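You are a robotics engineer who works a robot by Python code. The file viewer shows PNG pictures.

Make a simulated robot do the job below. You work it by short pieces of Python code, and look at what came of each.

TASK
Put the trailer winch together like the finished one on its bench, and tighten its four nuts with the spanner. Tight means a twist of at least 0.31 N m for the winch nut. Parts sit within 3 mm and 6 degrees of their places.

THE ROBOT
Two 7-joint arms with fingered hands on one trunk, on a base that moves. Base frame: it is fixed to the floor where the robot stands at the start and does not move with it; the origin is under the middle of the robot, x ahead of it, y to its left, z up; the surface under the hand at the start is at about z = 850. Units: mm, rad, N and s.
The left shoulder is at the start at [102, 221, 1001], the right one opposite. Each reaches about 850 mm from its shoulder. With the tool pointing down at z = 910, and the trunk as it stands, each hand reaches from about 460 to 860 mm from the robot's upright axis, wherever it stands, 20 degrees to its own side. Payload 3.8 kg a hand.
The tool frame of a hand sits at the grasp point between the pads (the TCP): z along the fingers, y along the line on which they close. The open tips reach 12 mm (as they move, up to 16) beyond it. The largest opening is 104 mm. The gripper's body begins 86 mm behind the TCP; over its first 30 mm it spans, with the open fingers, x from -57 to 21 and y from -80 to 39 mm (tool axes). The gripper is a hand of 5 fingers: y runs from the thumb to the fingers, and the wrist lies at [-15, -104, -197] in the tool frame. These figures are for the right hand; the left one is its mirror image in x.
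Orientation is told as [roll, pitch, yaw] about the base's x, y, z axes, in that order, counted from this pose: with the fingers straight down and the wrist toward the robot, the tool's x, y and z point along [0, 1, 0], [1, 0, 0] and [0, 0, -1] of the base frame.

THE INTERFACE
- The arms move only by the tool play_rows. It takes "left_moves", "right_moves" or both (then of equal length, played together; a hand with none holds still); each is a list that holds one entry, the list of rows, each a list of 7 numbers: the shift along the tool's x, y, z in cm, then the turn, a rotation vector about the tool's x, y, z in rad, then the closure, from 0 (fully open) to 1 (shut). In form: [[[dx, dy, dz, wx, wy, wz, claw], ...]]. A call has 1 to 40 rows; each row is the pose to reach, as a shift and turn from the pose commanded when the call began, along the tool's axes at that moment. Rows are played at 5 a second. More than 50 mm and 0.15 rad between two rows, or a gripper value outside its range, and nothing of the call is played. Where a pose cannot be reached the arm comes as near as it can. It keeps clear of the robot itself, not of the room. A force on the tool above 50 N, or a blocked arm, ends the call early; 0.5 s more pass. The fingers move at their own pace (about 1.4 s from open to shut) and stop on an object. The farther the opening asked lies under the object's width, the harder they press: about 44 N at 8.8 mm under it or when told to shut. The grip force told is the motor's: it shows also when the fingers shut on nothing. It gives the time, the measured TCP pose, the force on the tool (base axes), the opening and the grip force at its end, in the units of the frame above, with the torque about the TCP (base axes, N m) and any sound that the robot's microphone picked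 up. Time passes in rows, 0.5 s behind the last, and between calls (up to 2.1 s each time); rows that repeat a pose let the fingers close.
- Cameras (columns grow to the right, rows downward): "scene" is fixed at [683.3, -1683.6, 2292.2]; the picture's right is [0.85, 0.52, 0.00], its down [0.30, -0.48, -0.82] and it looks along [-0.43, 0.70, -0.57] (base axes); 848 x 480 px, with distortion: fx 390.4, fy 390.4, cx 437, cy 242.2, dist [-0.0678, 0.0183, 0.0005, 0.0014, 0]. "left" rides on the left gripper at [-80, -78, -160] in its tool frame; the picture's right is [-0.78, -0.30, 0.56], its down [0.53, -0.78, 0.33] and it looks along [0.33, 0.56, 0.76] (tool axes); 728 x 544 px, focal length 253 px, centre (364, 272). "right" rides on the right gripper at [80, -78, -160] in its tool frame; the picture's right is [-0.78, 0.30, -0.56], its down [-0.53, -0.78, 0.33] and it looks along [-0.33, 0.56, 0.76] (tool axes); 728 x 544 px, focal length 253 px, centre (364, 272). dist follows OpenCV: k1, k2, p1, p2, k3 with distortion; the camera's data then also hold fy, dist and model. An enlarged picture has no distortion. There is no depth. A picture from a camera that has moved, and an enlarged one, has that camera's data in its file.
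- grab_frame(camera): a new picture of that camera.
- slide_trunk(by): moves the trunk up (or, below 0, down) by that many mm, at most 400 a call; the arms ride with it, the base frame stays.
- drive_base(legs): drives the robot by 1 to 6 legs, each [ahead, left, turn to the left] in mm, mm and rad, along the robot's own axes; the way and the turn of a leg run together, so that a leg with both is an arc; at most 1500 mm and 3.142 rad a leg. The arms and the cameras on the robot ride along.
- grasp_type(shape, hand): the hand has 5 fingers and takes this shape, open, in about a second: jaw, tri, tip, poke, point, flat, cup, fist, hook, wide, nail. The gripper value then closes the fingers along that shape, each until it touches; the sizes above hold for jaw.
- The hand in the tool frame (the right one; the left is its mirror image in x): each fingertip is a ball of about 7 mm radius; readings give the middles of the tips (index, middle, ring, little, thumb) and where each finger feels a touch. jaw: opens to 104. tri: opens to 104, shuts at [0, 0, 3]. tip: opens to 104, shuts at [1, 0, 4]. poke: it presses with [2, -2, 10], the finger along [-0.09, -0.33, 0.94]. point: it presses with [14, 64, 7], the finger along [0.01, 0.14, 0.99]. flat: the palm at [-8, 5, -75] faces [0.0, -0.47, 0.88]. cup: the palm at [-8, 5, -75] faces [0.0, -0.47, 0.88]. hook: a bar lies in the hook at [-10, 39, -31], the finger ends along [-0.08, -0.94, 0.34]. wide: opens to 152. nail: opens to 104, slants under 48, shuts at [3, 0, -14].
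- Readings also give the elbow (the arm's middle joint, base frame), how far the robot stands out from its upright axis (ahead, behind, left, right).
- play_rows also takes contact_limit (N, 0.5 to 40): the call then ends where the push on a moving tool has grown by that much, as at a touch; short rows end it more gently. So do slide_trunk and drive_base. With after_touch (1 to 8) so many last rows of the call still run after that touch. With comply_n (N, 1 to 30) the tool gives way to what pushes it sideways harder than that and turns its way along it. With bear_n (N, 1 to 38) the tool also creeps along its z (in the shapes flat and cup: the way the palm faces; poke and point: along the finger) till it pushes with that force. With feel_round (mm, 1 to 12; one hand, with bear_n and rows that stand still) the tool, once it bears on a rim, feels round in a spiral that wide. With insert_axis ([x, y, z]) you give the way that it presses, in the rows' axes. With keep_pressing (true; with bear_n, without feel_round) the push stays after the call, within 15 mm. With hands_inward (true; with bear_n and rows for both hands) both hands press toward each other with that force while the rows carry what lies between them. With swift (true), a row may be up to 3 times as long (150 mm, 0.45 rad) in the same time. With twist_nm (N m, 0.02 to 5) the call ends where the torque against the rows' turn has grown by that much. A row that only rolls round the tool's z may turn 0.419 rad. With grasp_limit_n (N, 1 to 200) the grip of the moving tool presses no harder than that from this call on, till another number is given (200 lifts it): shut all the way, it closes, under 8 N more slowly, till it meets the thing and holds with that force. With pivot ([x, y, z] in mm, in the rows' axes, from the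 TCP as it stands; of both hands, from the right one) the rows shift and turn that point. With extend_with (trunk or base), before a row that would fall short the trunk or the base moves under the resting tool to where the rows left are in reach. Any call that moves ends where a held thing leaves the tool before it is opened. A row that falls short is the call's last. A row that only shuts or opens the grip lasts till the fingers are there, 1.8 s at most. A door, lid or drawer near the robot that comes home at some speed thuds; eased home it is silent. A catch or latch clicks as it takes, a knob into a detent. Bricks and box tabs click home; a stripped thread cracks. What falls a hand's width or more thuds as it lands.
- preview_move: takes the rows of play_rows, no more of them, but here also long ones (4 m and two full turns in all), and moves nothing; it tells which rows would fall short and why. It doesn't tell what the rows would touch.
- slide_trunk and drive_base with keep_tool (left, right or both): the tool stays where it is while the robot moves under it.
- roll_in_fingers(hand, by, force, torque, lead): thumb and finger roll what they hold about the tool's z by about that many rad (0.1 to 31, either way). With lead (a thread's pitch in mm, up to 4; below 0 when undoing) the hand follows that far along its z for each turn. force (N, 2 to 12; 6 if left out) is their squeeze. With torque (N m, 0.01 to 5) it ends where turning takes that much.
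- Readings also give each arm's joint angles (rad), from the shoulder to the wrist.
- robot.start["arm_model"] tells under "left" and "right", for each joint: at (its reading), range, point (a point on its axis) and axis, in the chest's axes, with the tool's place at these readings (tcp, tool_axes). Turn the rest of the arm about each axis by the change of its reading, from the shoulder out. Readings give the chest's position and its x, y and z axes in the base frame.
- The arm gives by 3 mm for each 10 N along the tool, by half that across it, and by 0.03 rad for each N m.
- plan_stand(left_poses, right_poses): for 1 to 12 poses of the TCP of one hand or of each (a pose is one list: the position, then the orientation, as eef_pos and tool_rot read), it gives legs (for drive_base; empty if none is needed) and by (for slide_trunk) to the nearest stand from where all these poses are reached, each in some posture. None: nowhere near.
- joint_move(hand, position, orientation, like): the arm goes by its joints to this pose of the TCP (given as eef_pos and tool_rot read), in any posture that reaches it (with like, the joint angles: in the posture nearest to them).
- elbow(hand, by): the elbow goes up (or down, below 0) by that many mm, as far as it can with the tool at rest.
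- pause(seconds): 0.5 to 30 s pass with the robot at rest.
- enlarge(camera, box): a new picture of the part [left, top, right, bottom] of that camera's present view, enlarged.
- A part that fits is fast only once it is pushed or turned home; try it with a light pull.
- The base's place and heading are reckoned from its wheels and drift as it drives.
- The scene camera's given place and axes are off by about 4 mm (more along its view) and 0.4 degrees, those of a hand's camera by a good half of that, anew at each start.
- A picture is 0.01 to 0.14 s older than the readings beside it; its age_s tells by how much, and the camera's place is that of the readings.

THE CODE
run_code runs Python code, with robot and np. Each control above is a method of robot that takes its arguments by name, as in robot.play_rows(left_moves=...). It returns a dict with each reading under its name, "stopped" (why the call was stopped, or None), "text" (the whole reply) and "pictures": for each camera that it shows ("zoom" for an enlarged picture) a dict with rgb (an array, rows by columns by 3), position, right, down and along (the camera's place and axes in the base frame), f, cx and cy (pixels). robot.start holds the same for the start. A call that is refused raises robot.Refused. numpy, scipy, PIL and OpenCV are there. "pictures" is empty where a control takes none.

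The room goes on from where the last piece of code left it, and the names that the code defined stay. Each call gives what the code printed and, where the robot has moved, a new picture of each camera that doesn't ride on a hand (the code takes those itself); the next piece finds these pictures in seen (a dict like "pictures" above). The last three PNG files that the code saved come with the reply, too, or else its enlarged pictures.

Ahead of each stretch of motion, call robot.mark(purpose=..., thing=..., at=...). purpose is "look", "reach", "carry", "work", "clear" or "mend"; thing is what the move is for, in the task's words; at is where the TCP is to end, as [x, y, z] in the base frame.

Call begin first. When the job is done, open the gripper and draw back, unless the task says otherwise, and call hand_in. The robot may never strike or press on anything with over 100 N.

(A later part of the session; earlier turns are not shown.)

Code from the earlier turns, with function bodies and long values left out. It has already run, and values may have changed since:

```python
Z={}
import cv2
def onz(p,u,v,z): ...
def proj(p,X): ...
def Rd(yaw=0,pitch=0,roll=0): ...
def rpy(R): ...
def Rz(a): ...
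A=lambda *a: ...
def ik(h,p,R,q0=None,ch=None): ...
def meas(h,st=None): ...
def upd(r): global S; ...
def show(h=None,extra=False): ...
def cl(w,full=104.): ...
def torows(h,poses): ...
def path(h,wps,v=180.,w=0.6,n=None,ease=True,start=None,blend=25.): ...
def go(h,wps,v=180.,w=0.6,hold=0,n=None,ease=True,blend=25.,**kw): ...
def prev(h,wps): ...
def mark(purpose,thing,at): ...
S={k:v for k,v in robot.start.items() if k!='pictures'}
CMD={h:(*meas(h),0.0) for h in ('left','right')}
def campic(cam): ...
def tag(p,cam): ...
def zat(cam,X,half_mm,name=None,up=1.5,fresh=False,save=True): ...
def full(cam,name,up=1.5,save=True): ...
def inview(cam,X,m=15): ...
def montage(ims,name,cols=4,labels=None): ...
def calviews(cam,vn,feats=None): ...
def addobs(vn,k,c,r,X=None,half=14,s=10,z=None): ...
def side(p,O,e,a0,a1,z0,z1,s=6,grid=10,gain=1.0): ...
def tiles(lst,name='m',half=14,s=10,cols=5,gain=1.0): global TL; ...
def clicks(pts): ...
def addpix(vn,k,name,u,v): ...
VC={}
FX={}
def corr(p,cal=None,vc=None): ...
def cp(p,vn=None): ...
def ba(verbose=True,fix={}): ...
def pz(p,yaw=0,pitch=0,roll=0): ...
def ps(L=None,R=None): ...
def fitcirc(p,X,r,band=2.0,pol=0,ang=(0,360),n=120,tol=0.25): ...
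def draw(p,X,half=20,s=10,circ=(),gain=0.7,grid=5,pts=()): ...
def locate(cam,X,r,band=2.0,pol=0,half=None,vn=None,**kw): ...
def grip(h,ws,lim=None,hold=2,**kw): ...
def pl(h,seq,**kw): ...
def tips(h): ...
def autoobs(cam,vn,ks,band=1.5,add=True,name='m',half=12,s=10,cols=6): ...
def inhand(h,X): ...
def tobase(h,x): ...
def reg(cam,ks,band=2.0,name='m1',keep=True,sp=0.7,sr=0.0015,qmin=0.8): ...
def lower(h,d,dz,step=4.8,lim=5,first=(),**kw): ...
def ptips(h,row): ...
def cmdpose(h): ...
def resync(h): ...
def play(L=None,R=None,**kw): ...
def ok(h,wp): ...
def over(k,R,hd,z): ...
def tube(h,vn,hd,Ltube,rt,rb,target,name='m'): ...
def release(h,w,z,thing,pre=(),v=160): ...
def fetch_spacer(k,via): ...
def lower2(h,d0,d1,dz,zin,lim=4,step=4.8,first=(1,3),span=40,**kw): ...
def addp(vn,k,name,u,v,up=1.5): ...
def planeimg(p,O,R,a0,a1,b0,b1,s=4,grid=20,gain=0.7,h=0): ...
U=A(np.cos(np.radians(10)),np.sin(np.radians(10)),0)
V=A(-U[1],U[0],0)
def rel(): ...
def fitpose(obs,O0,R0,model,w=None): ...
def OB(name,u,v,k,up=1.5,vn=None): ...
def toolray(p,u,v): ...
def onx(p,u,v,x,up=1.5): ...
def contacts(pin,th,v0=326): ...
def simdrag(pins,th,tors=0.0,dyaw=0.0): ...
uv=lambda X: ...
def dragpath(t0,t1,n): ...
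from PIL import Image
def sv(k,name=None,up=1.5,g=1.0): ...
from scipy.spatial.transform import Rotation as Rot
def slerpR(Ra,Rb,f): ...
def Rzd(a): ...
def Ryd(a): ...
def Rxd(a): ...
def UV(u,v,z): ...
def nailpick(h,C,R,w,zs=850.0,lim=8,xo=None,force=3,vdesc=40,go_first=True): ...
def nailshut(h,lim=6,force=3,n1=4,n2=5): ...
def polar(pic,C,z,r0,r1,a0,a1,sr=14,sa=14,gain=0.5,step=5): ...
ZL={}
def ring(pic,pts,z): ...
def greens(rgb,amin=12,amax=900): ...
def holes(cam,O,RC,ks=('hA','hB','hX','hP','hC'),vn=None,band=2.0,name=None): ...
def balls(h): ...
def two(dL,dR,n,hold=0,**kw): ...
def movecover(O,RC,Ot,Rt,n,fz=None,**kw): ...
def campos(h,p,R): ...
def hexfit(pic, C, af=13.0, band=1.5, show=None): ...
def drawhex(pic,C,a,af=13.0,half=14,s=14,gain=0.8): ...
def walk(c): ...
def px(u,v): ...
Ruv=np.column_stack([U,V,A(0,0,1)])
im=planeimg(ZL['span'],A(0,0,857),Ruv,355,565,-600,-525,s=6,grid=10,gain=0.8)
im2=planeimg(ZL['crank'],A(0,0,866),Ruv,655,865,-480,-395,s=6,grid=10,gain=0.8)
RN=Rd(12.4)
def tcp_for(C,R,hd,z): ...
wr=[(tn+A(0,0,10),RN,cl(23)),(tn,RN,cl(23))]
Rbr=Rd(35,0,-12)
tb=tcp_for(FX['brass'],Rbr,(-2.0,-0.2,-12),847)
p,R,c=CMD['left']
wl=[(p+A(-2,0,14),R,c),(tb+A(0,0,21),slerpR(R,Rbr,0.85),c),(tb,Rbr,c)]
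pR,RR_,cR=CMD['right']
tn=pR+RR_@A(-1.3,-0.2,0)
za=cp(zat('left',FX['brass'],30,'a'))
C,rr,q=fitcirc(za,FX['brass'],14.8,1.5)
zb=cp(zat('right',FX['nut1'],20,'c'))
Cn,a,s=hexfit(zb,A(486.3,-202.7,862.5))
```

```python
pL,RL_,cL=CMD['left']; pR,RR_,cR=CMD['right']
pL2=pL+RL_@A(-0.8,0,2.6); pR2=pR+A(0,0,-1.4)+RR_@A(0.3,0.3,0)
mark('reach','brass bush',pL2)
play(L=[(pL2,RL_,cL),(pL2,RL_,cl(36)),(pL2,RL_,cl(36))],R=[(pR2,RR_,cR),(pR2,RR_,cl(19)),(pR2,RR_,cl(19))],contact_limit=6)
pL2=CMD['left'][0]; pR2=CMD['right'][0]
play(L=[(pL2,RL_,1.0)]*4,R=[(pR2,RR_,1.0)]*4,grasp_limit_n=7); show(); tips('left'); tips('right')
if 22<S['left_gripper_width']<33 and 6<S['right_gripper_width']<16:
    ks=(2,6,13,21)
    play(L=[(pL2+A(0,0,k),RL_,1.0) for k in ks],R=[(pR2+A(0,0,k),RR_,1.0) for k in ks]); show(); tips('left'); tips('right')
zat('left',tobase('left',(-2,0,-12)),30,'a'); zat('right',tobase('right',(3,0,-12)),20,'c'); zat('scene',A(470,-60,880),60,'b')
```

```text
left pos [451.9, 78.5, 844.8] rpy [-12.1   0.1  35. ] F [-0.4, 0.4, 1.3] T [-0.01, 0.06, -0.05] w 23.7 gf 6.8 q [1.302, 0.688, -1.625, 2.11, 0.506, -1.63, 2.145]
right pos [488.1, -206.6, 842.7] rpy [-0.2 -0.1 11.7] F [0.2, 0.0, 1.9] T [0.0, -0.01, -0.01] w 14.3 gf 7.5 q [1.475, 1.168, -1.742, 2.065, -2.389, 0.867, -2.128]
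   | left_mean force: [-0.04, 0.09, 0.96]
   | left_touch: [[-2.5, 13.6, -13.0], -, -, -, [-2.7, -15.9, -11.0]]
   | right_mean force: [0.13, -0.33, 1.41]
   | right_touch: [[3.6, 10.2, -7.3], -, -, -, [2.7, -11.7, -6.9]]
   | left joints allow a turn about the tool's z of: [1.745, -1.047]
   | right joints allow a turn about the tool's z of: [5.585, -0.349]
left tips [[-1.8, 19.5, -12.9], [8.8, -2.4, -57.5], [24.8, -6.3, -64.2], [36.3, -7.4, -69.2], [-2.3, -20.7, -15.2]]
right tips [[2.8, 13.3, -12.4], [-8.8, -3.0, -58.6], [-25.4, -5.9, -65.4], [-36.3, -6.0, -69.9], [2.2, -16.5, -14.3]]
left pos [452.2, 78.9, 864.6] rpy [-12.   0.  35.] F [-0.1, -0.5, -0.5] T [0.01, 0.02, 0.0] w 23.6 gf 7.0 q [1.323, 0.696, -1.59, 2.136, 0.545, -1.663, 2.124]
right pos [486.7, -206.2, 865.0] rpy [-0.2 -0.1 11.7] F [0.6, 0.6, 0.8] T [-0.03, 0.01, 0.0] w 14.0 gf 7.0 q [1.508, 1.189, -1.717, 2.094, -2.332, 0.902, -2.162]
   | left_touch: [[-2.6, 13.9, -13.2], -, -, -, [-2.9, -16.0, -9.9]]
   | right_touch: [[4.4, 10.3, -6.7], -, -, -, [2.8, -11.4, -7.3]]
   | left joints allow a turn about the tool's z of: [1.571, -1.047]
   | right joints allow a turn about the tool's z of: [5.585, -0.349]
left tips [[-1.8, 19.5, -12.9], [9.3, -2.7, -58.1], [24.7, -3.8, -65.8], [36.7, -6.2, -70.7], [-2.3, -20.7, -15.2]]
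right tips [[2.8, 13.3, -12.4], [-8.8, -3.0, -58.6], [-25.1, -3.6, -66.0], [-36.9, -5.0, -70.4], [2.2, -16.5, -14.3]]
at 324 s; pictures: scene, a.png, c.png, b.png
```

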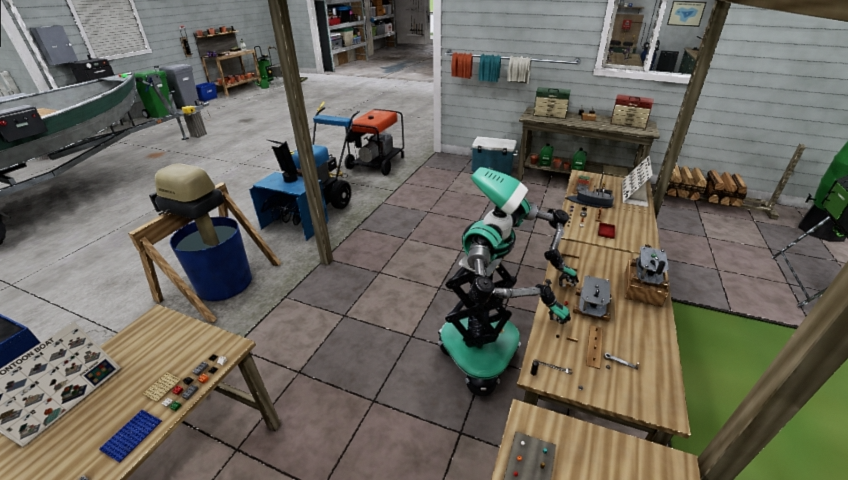

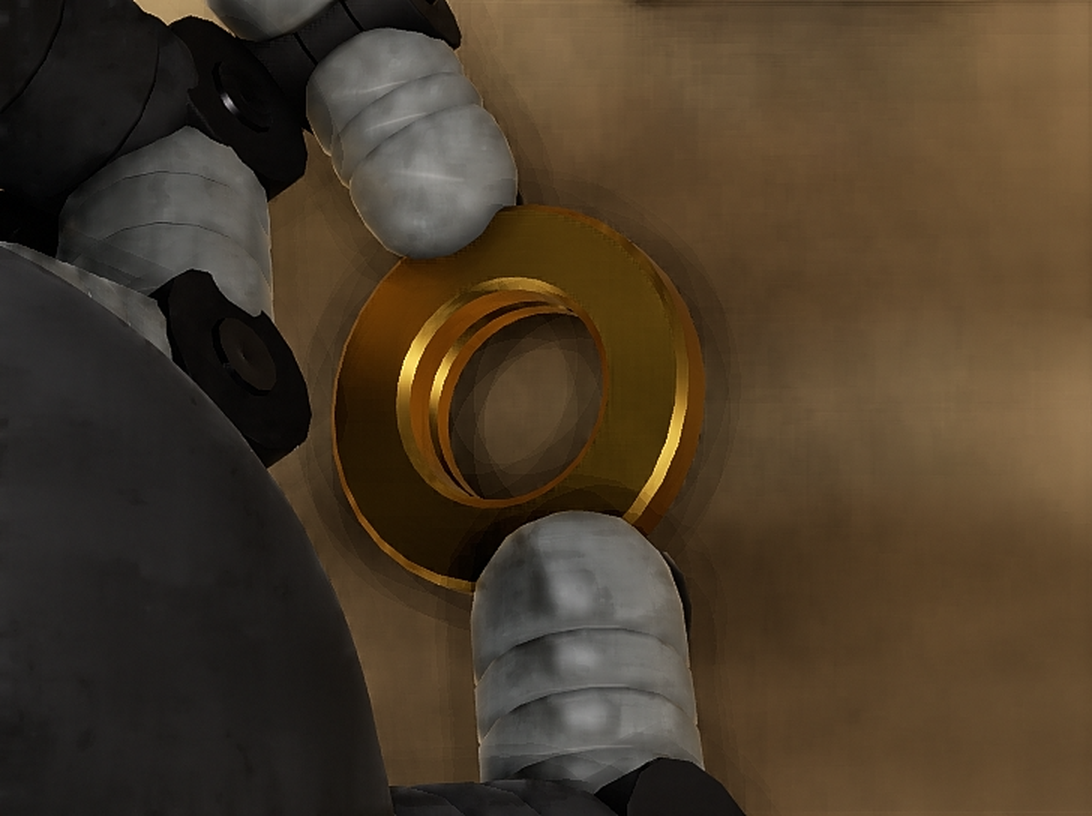

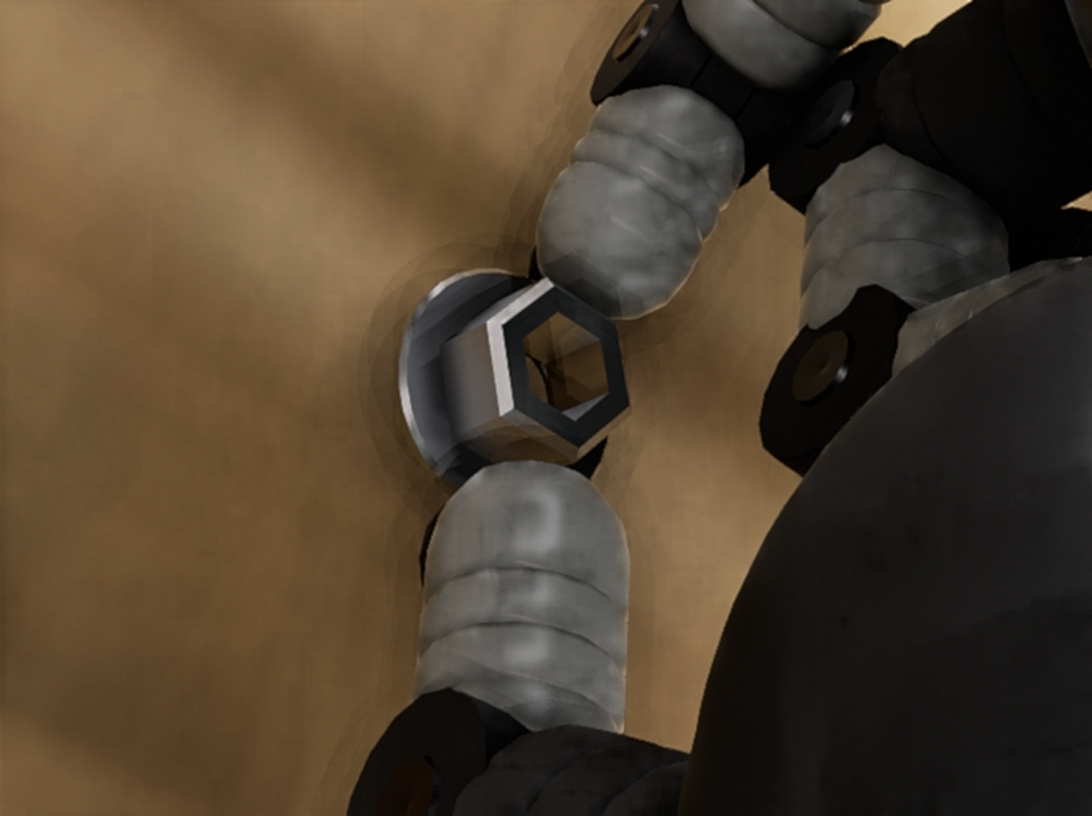

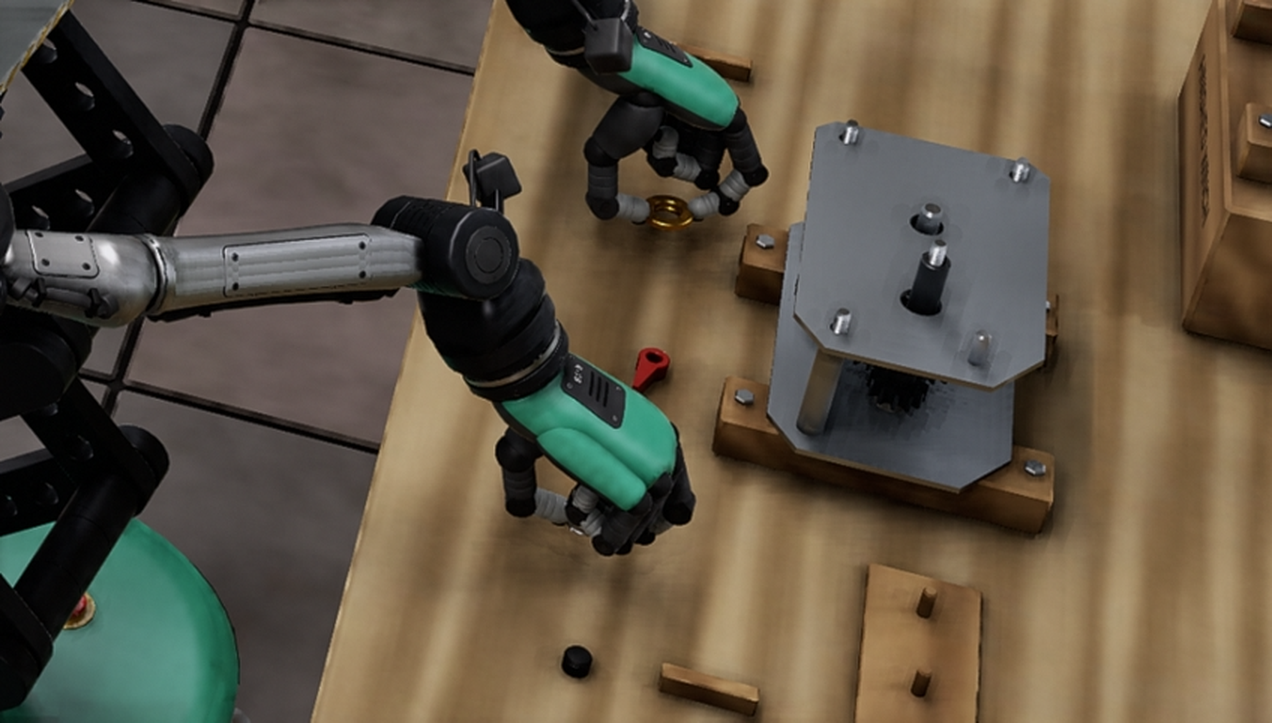

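```python
Rbr=Rd(5,0,-12); p,R,c=CMD['left']
tg=tcp_for(FX['pin'],Rbr,(-2.5,-0.8,-12),1011)
wl=[(A(470,65,1000),Rd(22,0,-12),1.0),(A(540,20,1016),Rd(13,0,-12),1.0),(tg,Rbr,1.0)]
mark('carry','brass bush',tg-A(0,0,60))
if ok('left',wl+[(tg-A(0,0,62),Rbr,1.0)]):
    go('left',wl,v=190,hold=1); show('left')
    vn=reg('left',['studC','studA','axle','pin'],name='m1')
    H=tobase('left',(-2.5,-0.8,-15))+A(0,0,2.5+VC[vn][2]); za=cp(zat('left',H,26,'a'),vn); print(H)
    zat('scene',H,40,'b')
```

```text
left pos [610.3, -31.5, 1012.0] rpy [-11.8  -0.1   5.1] F [0.3, -0.4, 0.5] T [-0.05, 0.0, -0.02] w 23.4 gf 7.4 q [1.607, 0.337, -1.384, 1.447, 0.937, -1.309, 1.283]
   | left_touch: [[-1.9, 13.2, -13.1], -, -, -, [-2.2, -15.5, -8.3]]
   | right_touch: [[3.6, 9.2, -8.0], -, -, -, [2.9, -11.2, -6.7]]
   | left joints allow a turn about the tool's z of: [1.92, -1.222]

reg L21 0 [0. 0. 0. 0. 0. 0.] res 0.00
[ 609.418  -30.955 1029.693]
at 327 s; pictures: scene, m1.png, a.png, b.png
```

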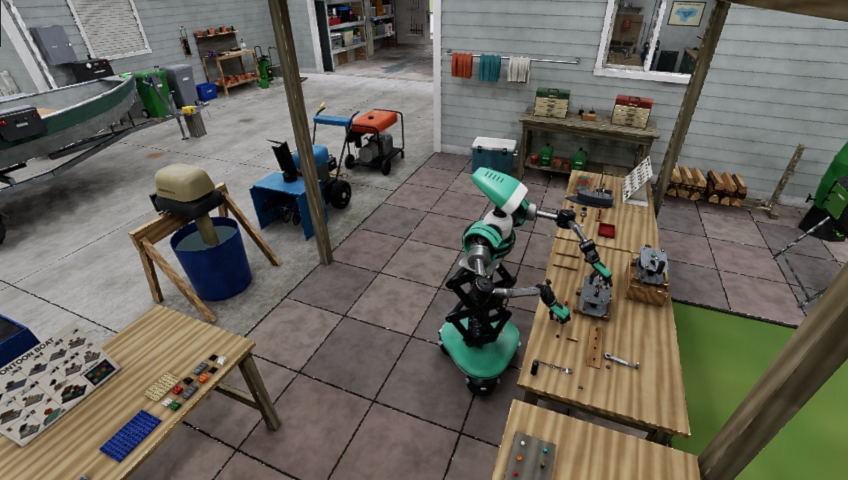

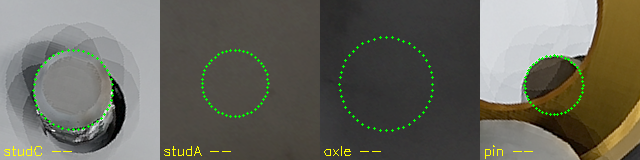

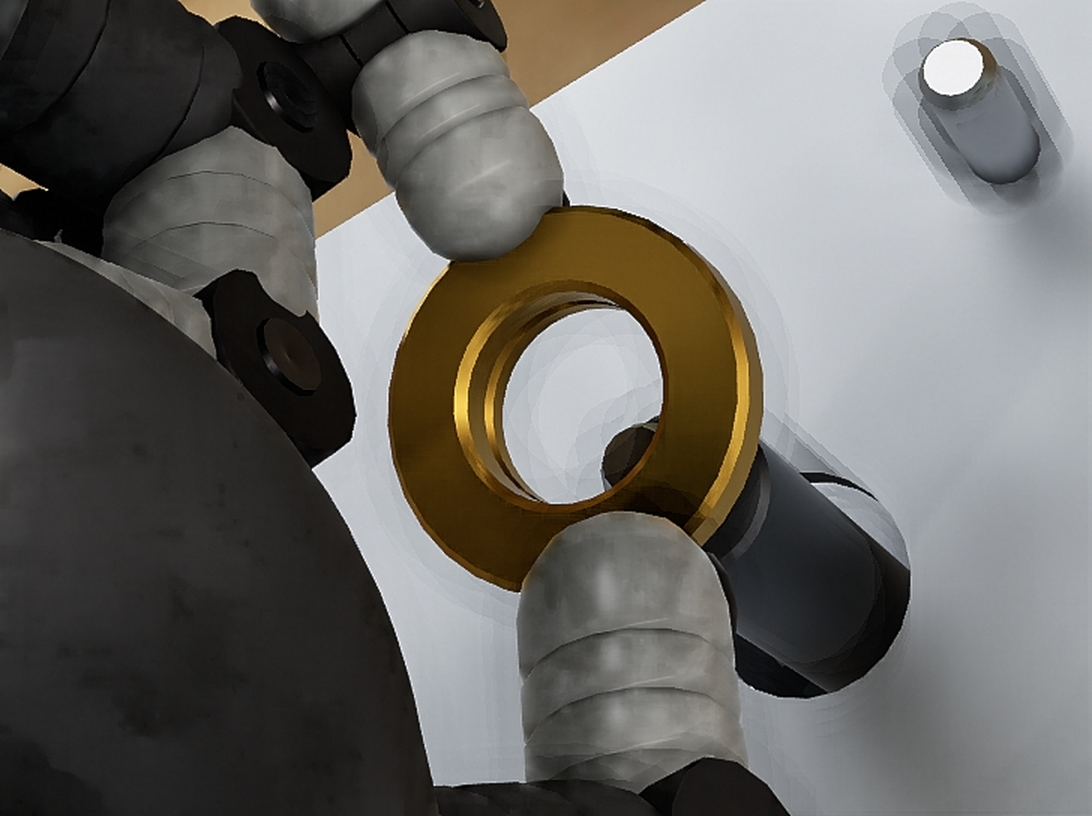

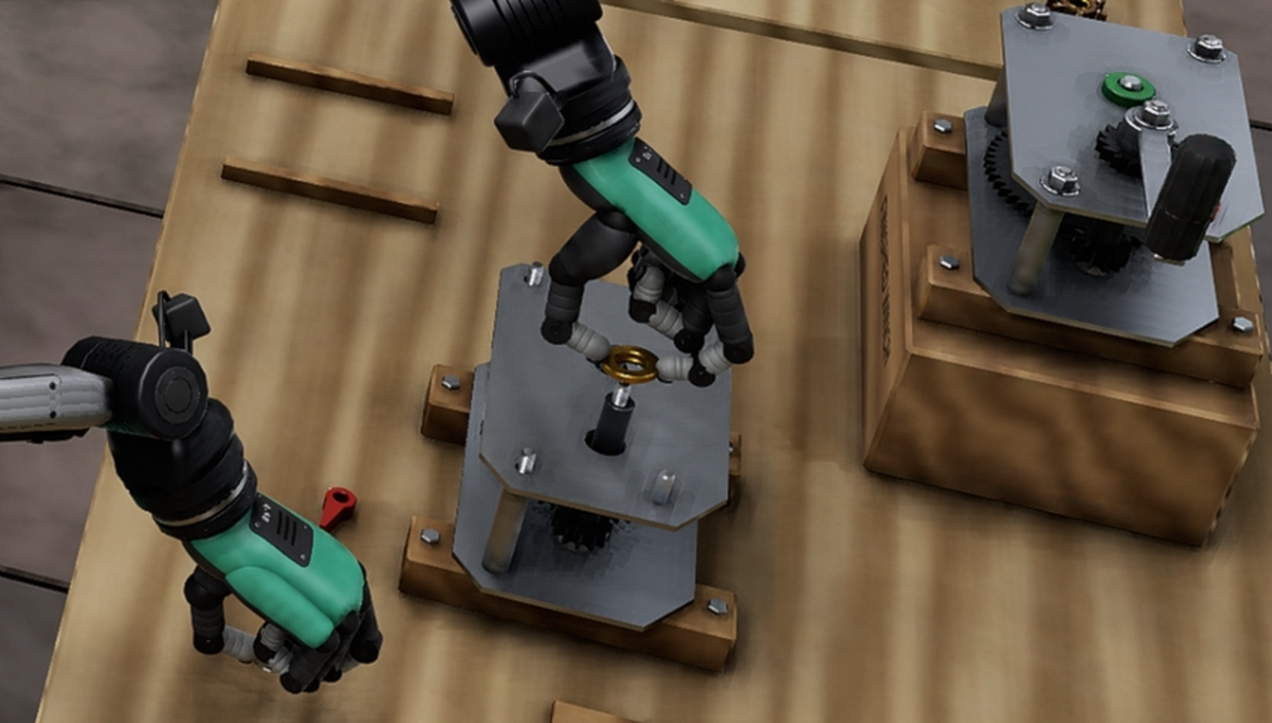

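```python
from scipy.optimize import minimize
def gray(pic,sig=0.8):
    g=np.asarray(pic['rgb']).astype(np.float32); g=255*(g/255)**0.6; return cv2.GaussianBlur(g,(0,0),sig)
def fit3d(pic,C0,circles,n0=(0,0),fixz=None,starts=None,w=0.18):
    g=gray(pic); th=np.linspace(0,2*np.pi,120,endpoint=False)
    def frame(x):
        n=A(x[3],x[4],1.0); n/=np.linalg.norm(n); e1=np.cross(A(0,1,0),n); e1/=np.linalg.norm(e1); return e1,np.cross(n,e1),n
    def samp(X):
        q=proj(pic,X).astype(np.float32); return cv2.remap(g,q[:,0].reshape(1,-1),q[:,1].reshape(1,-1),cv2.INTER_LINEAR)[0]
    o=np.array(pic['position']); d=(C0-o)/(C0-o)[2]
    def cen(x): return C0+A(x[0],x[1],0)+d*(0 if fixz is not None else x[2])
    def sc(x,w):
        e1,e2,n=frame(x); C=cen(x); s=0
        for r,dz in circles:
            rad=np.cos(th)[:,None]*e1+np.sin(th)[:,None]*e2
            dd=np.linalg.norm(samp(C+dz*n+(r+w)*rad)-samp(C+dz*n+(r-w)*rad),axis=1); s+=np.sqrt(np.minimum(dd,40)).mean()
        return -s
    best=[]
    for st in (starts or [(0,0,0,a+n0[0],b+n0[1]) for a in (-.12,0,.12) for b in (-.12,0,.12)]):
        x=np.array(st,float)
        for ww,k in ((0.5,1),(w,0.4)):
            sim=np.vstack([x]+[x+np.eye(5)[i]*k*(0.6,0.6,2,0.05,0.05)[i] for i in range(5)])
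            r=minimize(sc,x,args=(ww,),method='Nelder-Mead',options=dict(initial_simplex=sim,xatol=1e-3,fatol=1e-3,maxfev=500)); x=r.x
        best.append((r.fun,x))
    best.sort(key=lambda b:b[0]); 
    for s,x in best[:3]: print('  fit',round(-s,2),cen(x).round(2),'tilt',np.degrees(np.arctan(x[3:])).round(1))
    x=best[0][1]; e1,e2,n=frame(x); C=cen(x)
    im=cv2.resize(np.asarray(pic['rgb']).astype(np.uint8),None,fx=1.5,fy=1.5,interpolation=cv2.INTER_CUBIC); im=np.ascontiguousarray((255*(im/255.)**0.7).astype(np.uint8))
    for r,dz in circles:
        for q in proj(pic,C+dz*n+r*(np.cos(th)[::2,None]*e1+np.sin(th)[::2,None]*e2)): cv2.circle(im,(int((q[0]+.5)*1.5),int((q[1]+.5)*1.5)),1,(0,255,255),-1)
    return C,n,im
za=cp(Z['a']); C0=onz(za,*px(562,397),1028.5)
C,n,im=fit3d(za,C0,[(14.8,0),(9.15,0)]); Image.fromarray(im).save('m2.png')
zc=cp(zat('left',FX['studC'],10,'tmp',save=False)); Cc,rr,q=fitcirc(zc,FX['studC'],2.97,0.6); print('studC',(Cc-FX['studC']).round(2),rr,q)
Cp,rr,q=fitcirc(za,FX['pin'],2.97,0.6,ang=(0,170)); print('pin',(Cp-FX['pin']).round(2),rr,q)
montage([draw(zc,FX['studC'],8,20,[(Cc,2.97)]),draw(za,FX['pin'],8,20,[(FX['pin'],2.97)])],'m1')
Xp=onz(za,*px(953,67),986); print('pawl pin top',Xp.round(1))
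```

```text
fit 11.11 [ 609.9   -30.58 1026.1 ] tilt [-5.4  0. ]
  fit 11.1 [ 609.81  -30.66 1026.3 ] tilt [-4.9  0. ]
  fit 11.09 [ 609.86  -30.64 1026.19] tilt [-5.4  0.6]
studC [-0.32  0.33  0.  ] 3.507850415275074 0.7416666666666667
pin [-0.41  0.96  0.  ] 2.6915766778435555 0.8833333333333333
pawl pin top [645.3 -65.  986. ]
at 327 s; pictures: m2.png, m1.png
```

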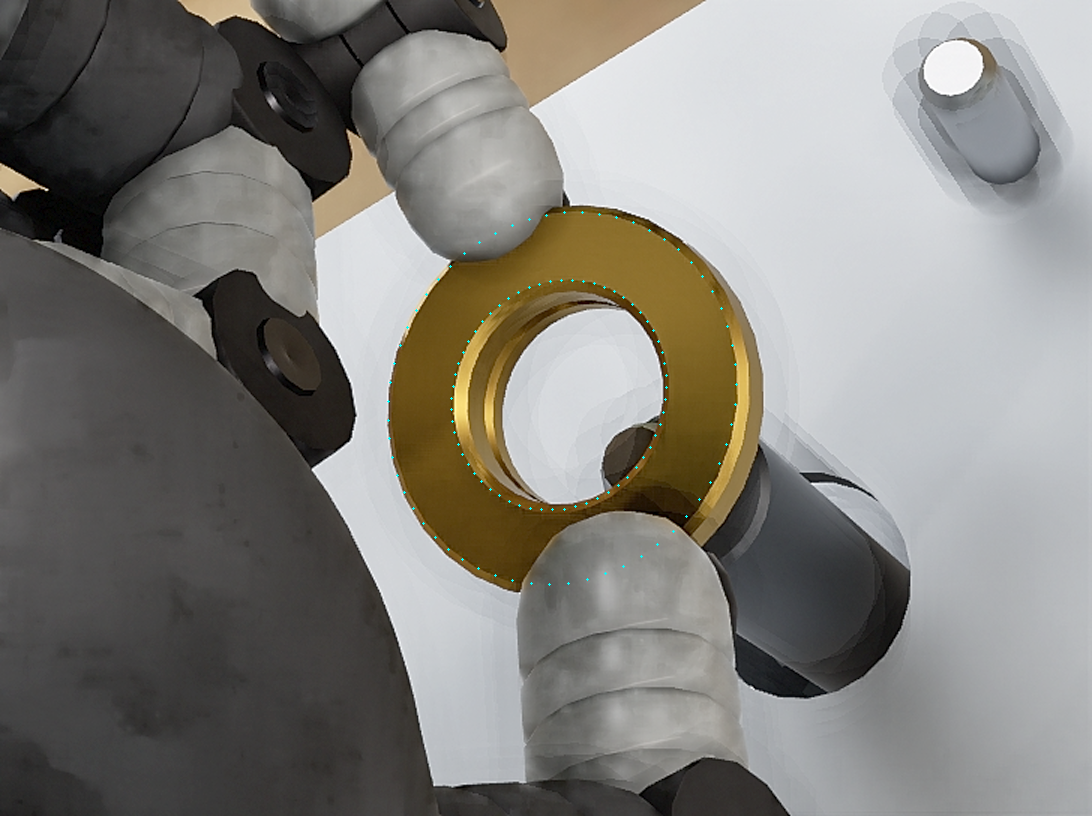

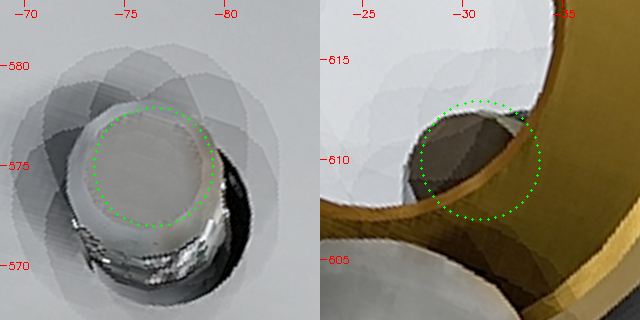

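```python
def level_and_lower(h,C,n,target,dz,lim=4,step=4.8,pivot_dz=4,first=(1,3),extra=np.eye(3),slow=None,**kw):
    p,R,c=CMD[h]; ax=np.cross(n,A(0,0,1)); dR=extra@Rot.from_rotvec(ax/max(1e-9,np.linalg.norm(ax))*np.arcsin(np.linalg.norm(ax))).as_matrix()
    Pv=C-pivot_dz*n-A(0,0,2.5); sh=A(target[0]-Pv[0],target[1]-Pv[1],0); print('shift',sh.round(2))
    ks=list(first)+list(np.arange(first[-1]+step,dz,step))+[dz]; seq=[]
    for i,k in enumerate(ks):
        f=min(1,(i+1)/len(first)); d=slerpR(np.eye(3),dR,f); seq.append((Pv+sh*f+d@(p-Pv)-A(0,0,k),d@R,c))
    z0=(Pv+dR@(p-Pv))[2]
    r=pl(h,seq,contact_limit=lim,**kw); print('went down',round(z0-CMD[h][0][2],1)); return r
level_and_lower('left',C,n,(609.4,-30.3),59,first=(1,3,6)); show('left'); tips('left')
za=cp(zat('left',A(609.9,-30.9,972),30,'a')); zat('scene',A(609.9,-30.9,972),40,'b')
```

```text
shift [-0.88  0.28  0.  ]
went down 55.1
STOPPED: stopped in row 15 (left hand): the force on the tool changed by as much as was asked; the commanded pose now lies on the row's line, as far along as the tool got
left pos [608.4, -30.3, 956.1] rpy [-11.6   5.3   5. ] F [0.3, -0.1, 1.8] T [-0.02, -0.04, 0.01] w 23.6 gf 6.8 q [1.529, 0.311, -1.408, 1.367, 0.963, -1.264, 1.253]
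   | left_touch: [[0.0, 16.1, -11.2], -, -, -, [-0.6, -15.1, -7.9]]
   | right_touch: [[4.5, 9.9, -7.3], -, -, -, [2.5, -11.2, -7.0]]
   | left joints allow a turn about the tool's z of: [1.745, -1.222]
   | stopped in row 15 (left hand): the force on the tool changed by as much as was asked; the commanded pose now lies on the row's line, as far along as the tool got
left tips [[-2.0, 19.0, -14.1], [9.3, -2.7, -58.1], [24.7, -3.8, -65.8], [36.7, -6.2, -70.7], [-2.3, -20.7, -15.2]]
at 330 s; pictures: scene, a.png, b.png
```

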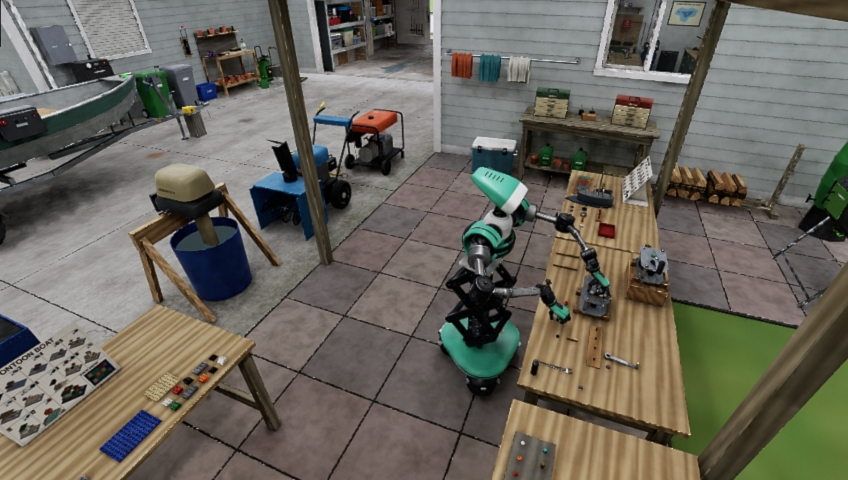

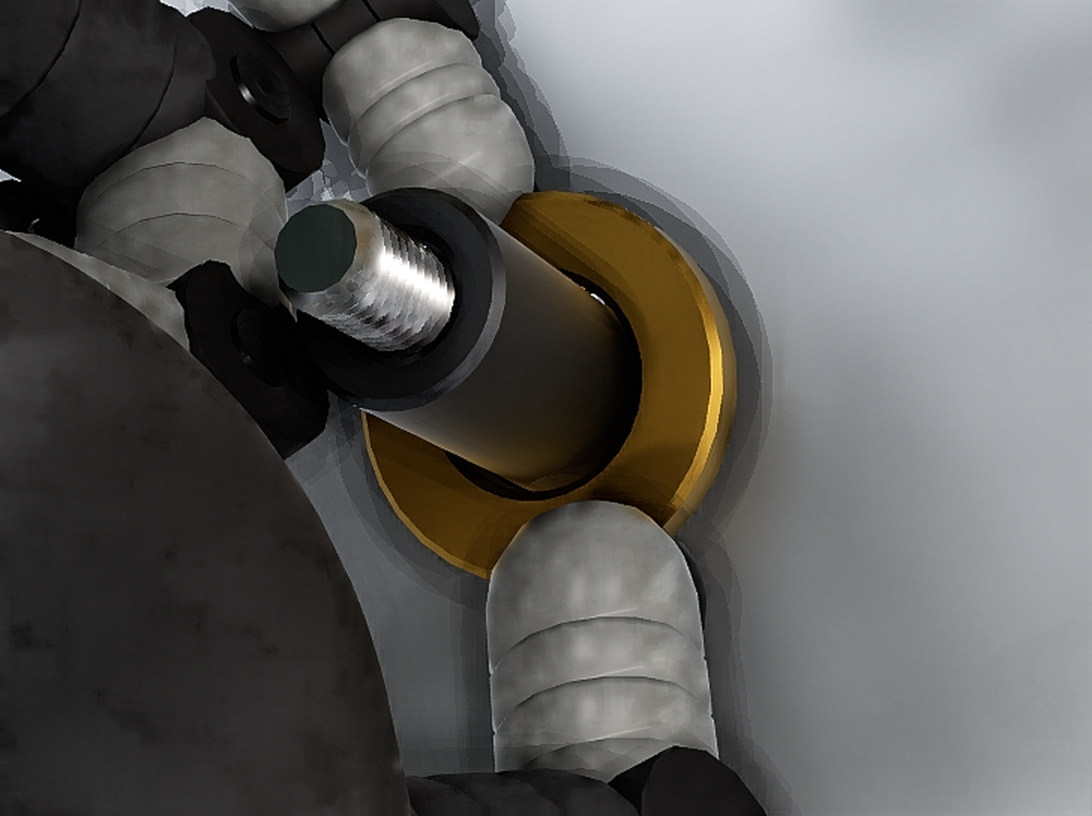

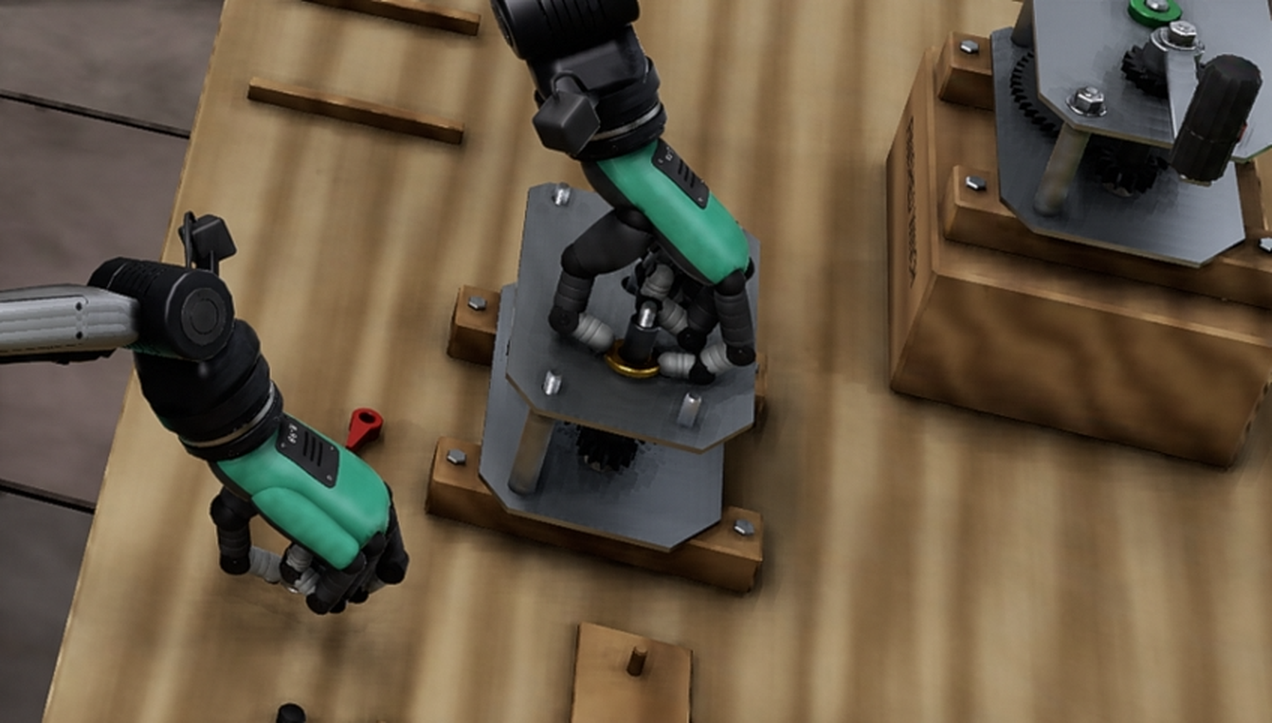

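```python
p,R,c=CMD['left']
mark('clear','brass bush',p+A(0,0,10))
R2=Rd(5,0,-12)
pl('left',[(p+A(0,0,0.7),R,cl(32)),(p+A(0,0,1),R,cl(36)),(p+A(0,0,2),R,cl(36)),(p+A(0.6,0,5),slerpR(R,R2,0.5),cl(36)),(p+A(1.2,0,8),R2,cl(36))]); show('left')
za=cp(zat('left',A(609.9,-30.9,972),30,'a'))
Cp,rr,q=fitcirc(za,FX['pin'],2.97,1.5); off=Cp-FX['pin']; print('pin',off.round(2),rr,q)
C,n,im=fit3d(za,A(609.9,-30.9,969.5)+off,[(14.8,0),(9.15,0)],starts=[(0,0,0,0,0),(0,0,2,0,0)]); Image.fromarray(im).save('m2.png')
zs=cp(zat('scene',A(609.9,-30.9,972),40,'b'))
```

```text
left pos [609.5, -31.1, 964.8] rpy [-12.1  -0.1   5.1] F [-0.6, 0.0, -1.0] T [-0.02, 0.01, 0.01] w 36.7 gf 0.0 q [1.527, 0.349, -1.422, 1.459, 0.864, -1.241, 1.326]
   | right_touch: [[4.5, 9.6, -7.2], -, -, -, [3.0, -10.8, -7.2]]
   | left joints allow a turn about the tool's z of: [1.92, -1.222]
pin [-0.54  0.07  0.  ] 2.952160726024712 0.95
  fit 10.01 [607.26 -32.1  972.91] tilt [ 3.5 -0. ]
  fit 9.97 [607.28 -32.07 972.74] tilt [ 4.2 -0.4]
at 332 s; pictures: scene, a.png, m2.png, b.png
```

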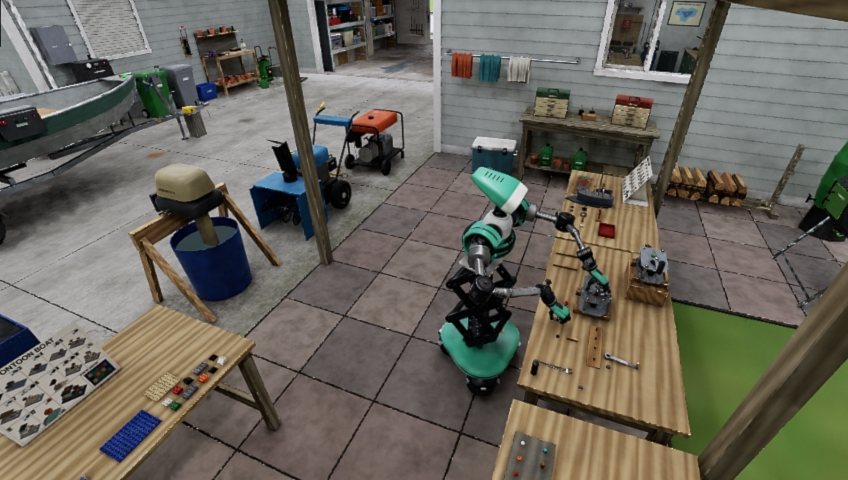

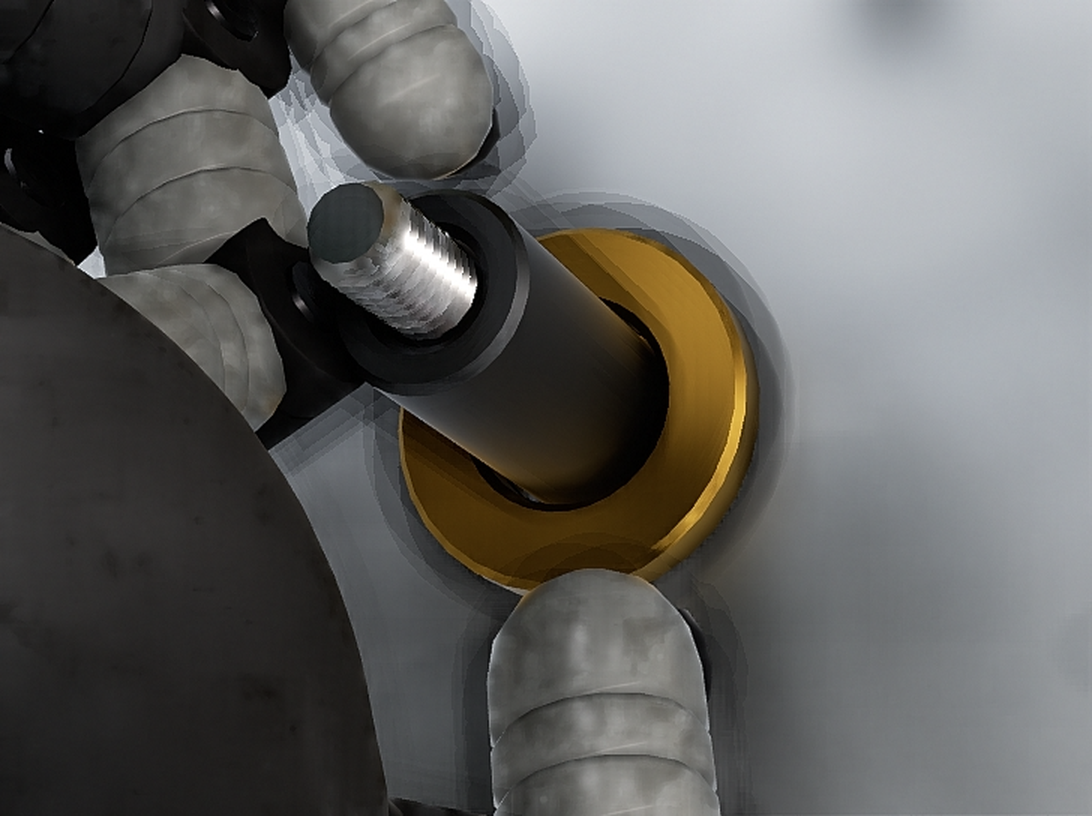

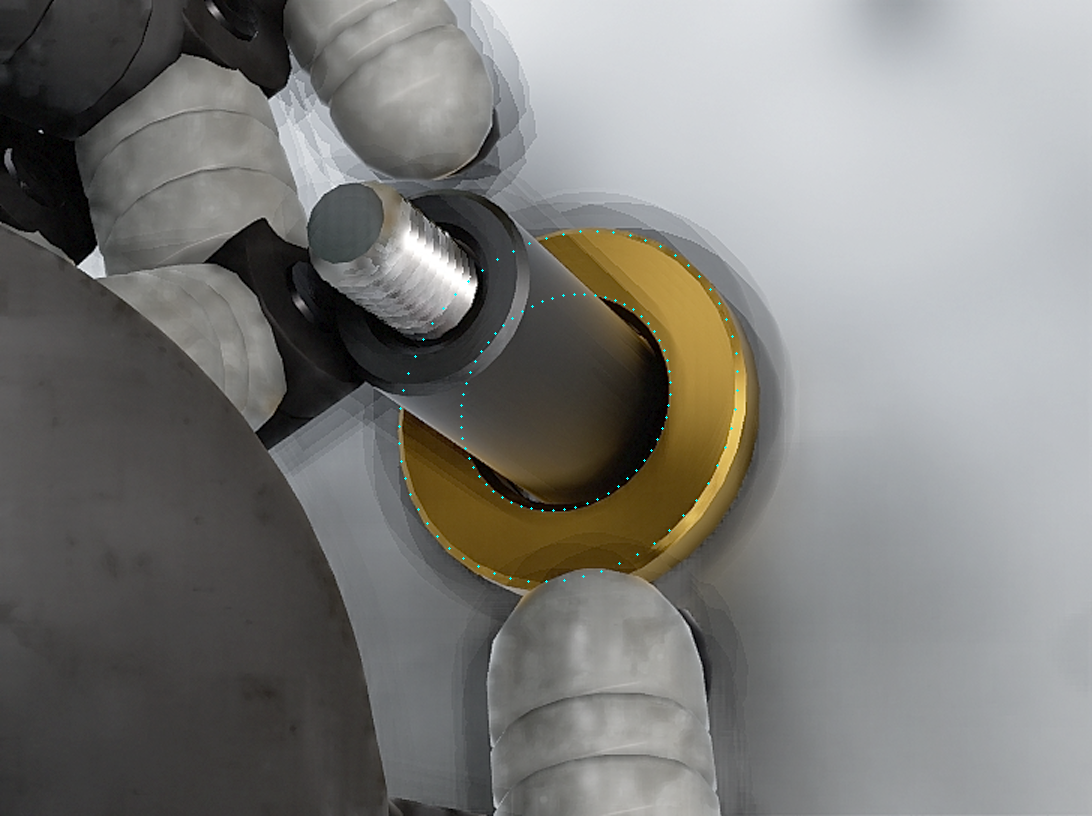

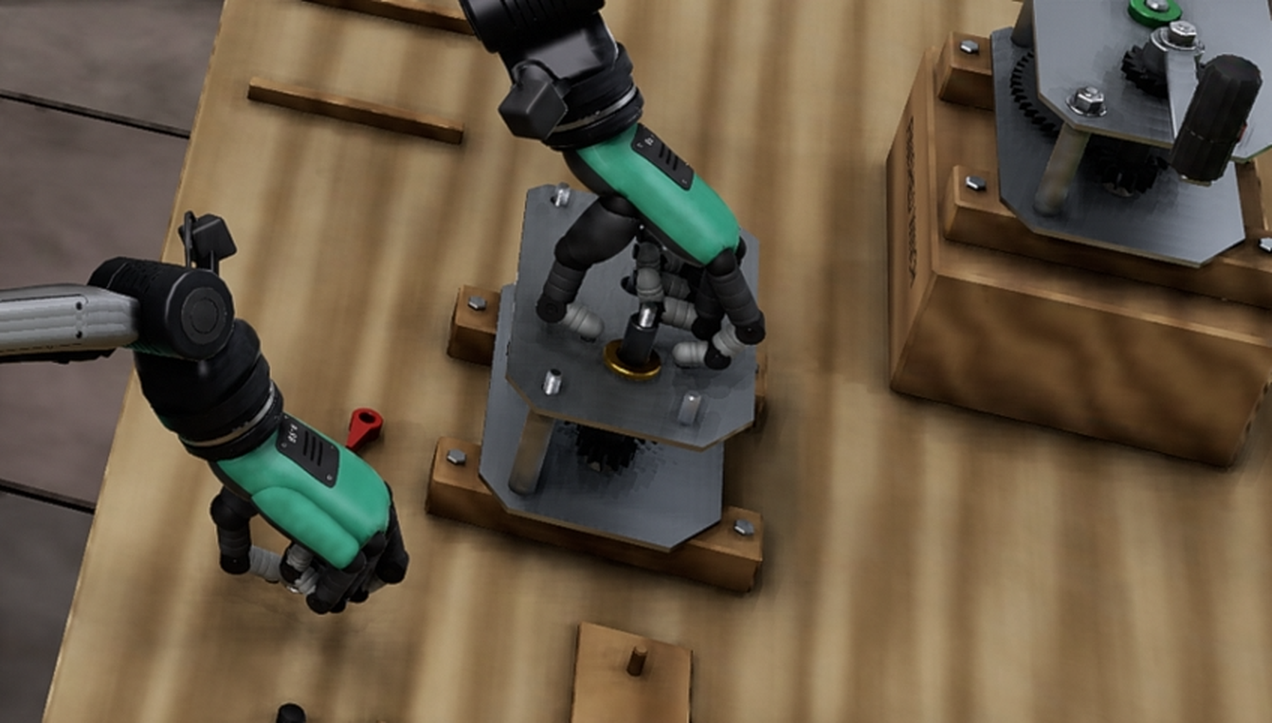

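```python
p,R,c=CMD['left']
mark('work','brass bush',p-A(0,0,6))
q=tcp_for(FX['pin']+off*0,R,(-2.8,-0.6,-8),p[2])
seq=[(q,R,cl(22)),(q,R,cl(15.5)),(q,R,cl(15.5))]+[(q-A(0,0,k),R,cl(15.5)) for k in (2,4,6,7,8,9,10)]
pl('left',seq,contact_limit=8); show('left'); tips('left')
za=cp(zat('left',A(609.9,-30.9,972),30,'a'))
zs=cp(zat('scene',A(609.9,-30.9,972),40,'b'))
im=side(zs,A(609.9,-30.9,0),A(1,0,0),-50,50,940,1020,s=9,gain=0.6); im2=side(zs,FX['m_pin'],A(1,0,0),-50,50,1039,1119,s=9,gain=0.6); Image.fromarray(np.hstack([im,im2])).save('m2.png')
```

```text
STOPPED: stopped in row 10 (left hand): the force on the tool changed by as much as was asked; the commanded pose now lies on the row's line, as far along as the tool got
left pos [610.4, -28.9, 960.7] rpy [-12.1  -0.1   5. ] F [-0.4, 0.1, 2.8] T [0.01, 0.02, 0.01] w 15.2 gf 0.1 q [1.518, 0.349, -1.421, 1.456, 0.857, -1.236, 1.323]
   | left_touch: [-, -, -, -, [1.3, -11.7, -6.9]]
   | right_touch: [[3.7, 9.6, -7.1], -, -, -, [1.2, -11.1, -7.5]]
   | left joints allow a turn about the tool's z of: [1.92, -1.222]
   | stopped in row 10 (left hand): the force on the tool changed by as much as was asked; the commanded pose now lies on the row's line, as far along as the tool got
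left tips [[-2.7, 13.7, -11.9], [9.3, -4.4, -47.1], [24.5, -7.3, -54.9], [36.4, -8.3, -61.5], [-2.4, -15.3, -14.2]]
at 336 s; pictures: scene, a.png, b.png, m2.png
```

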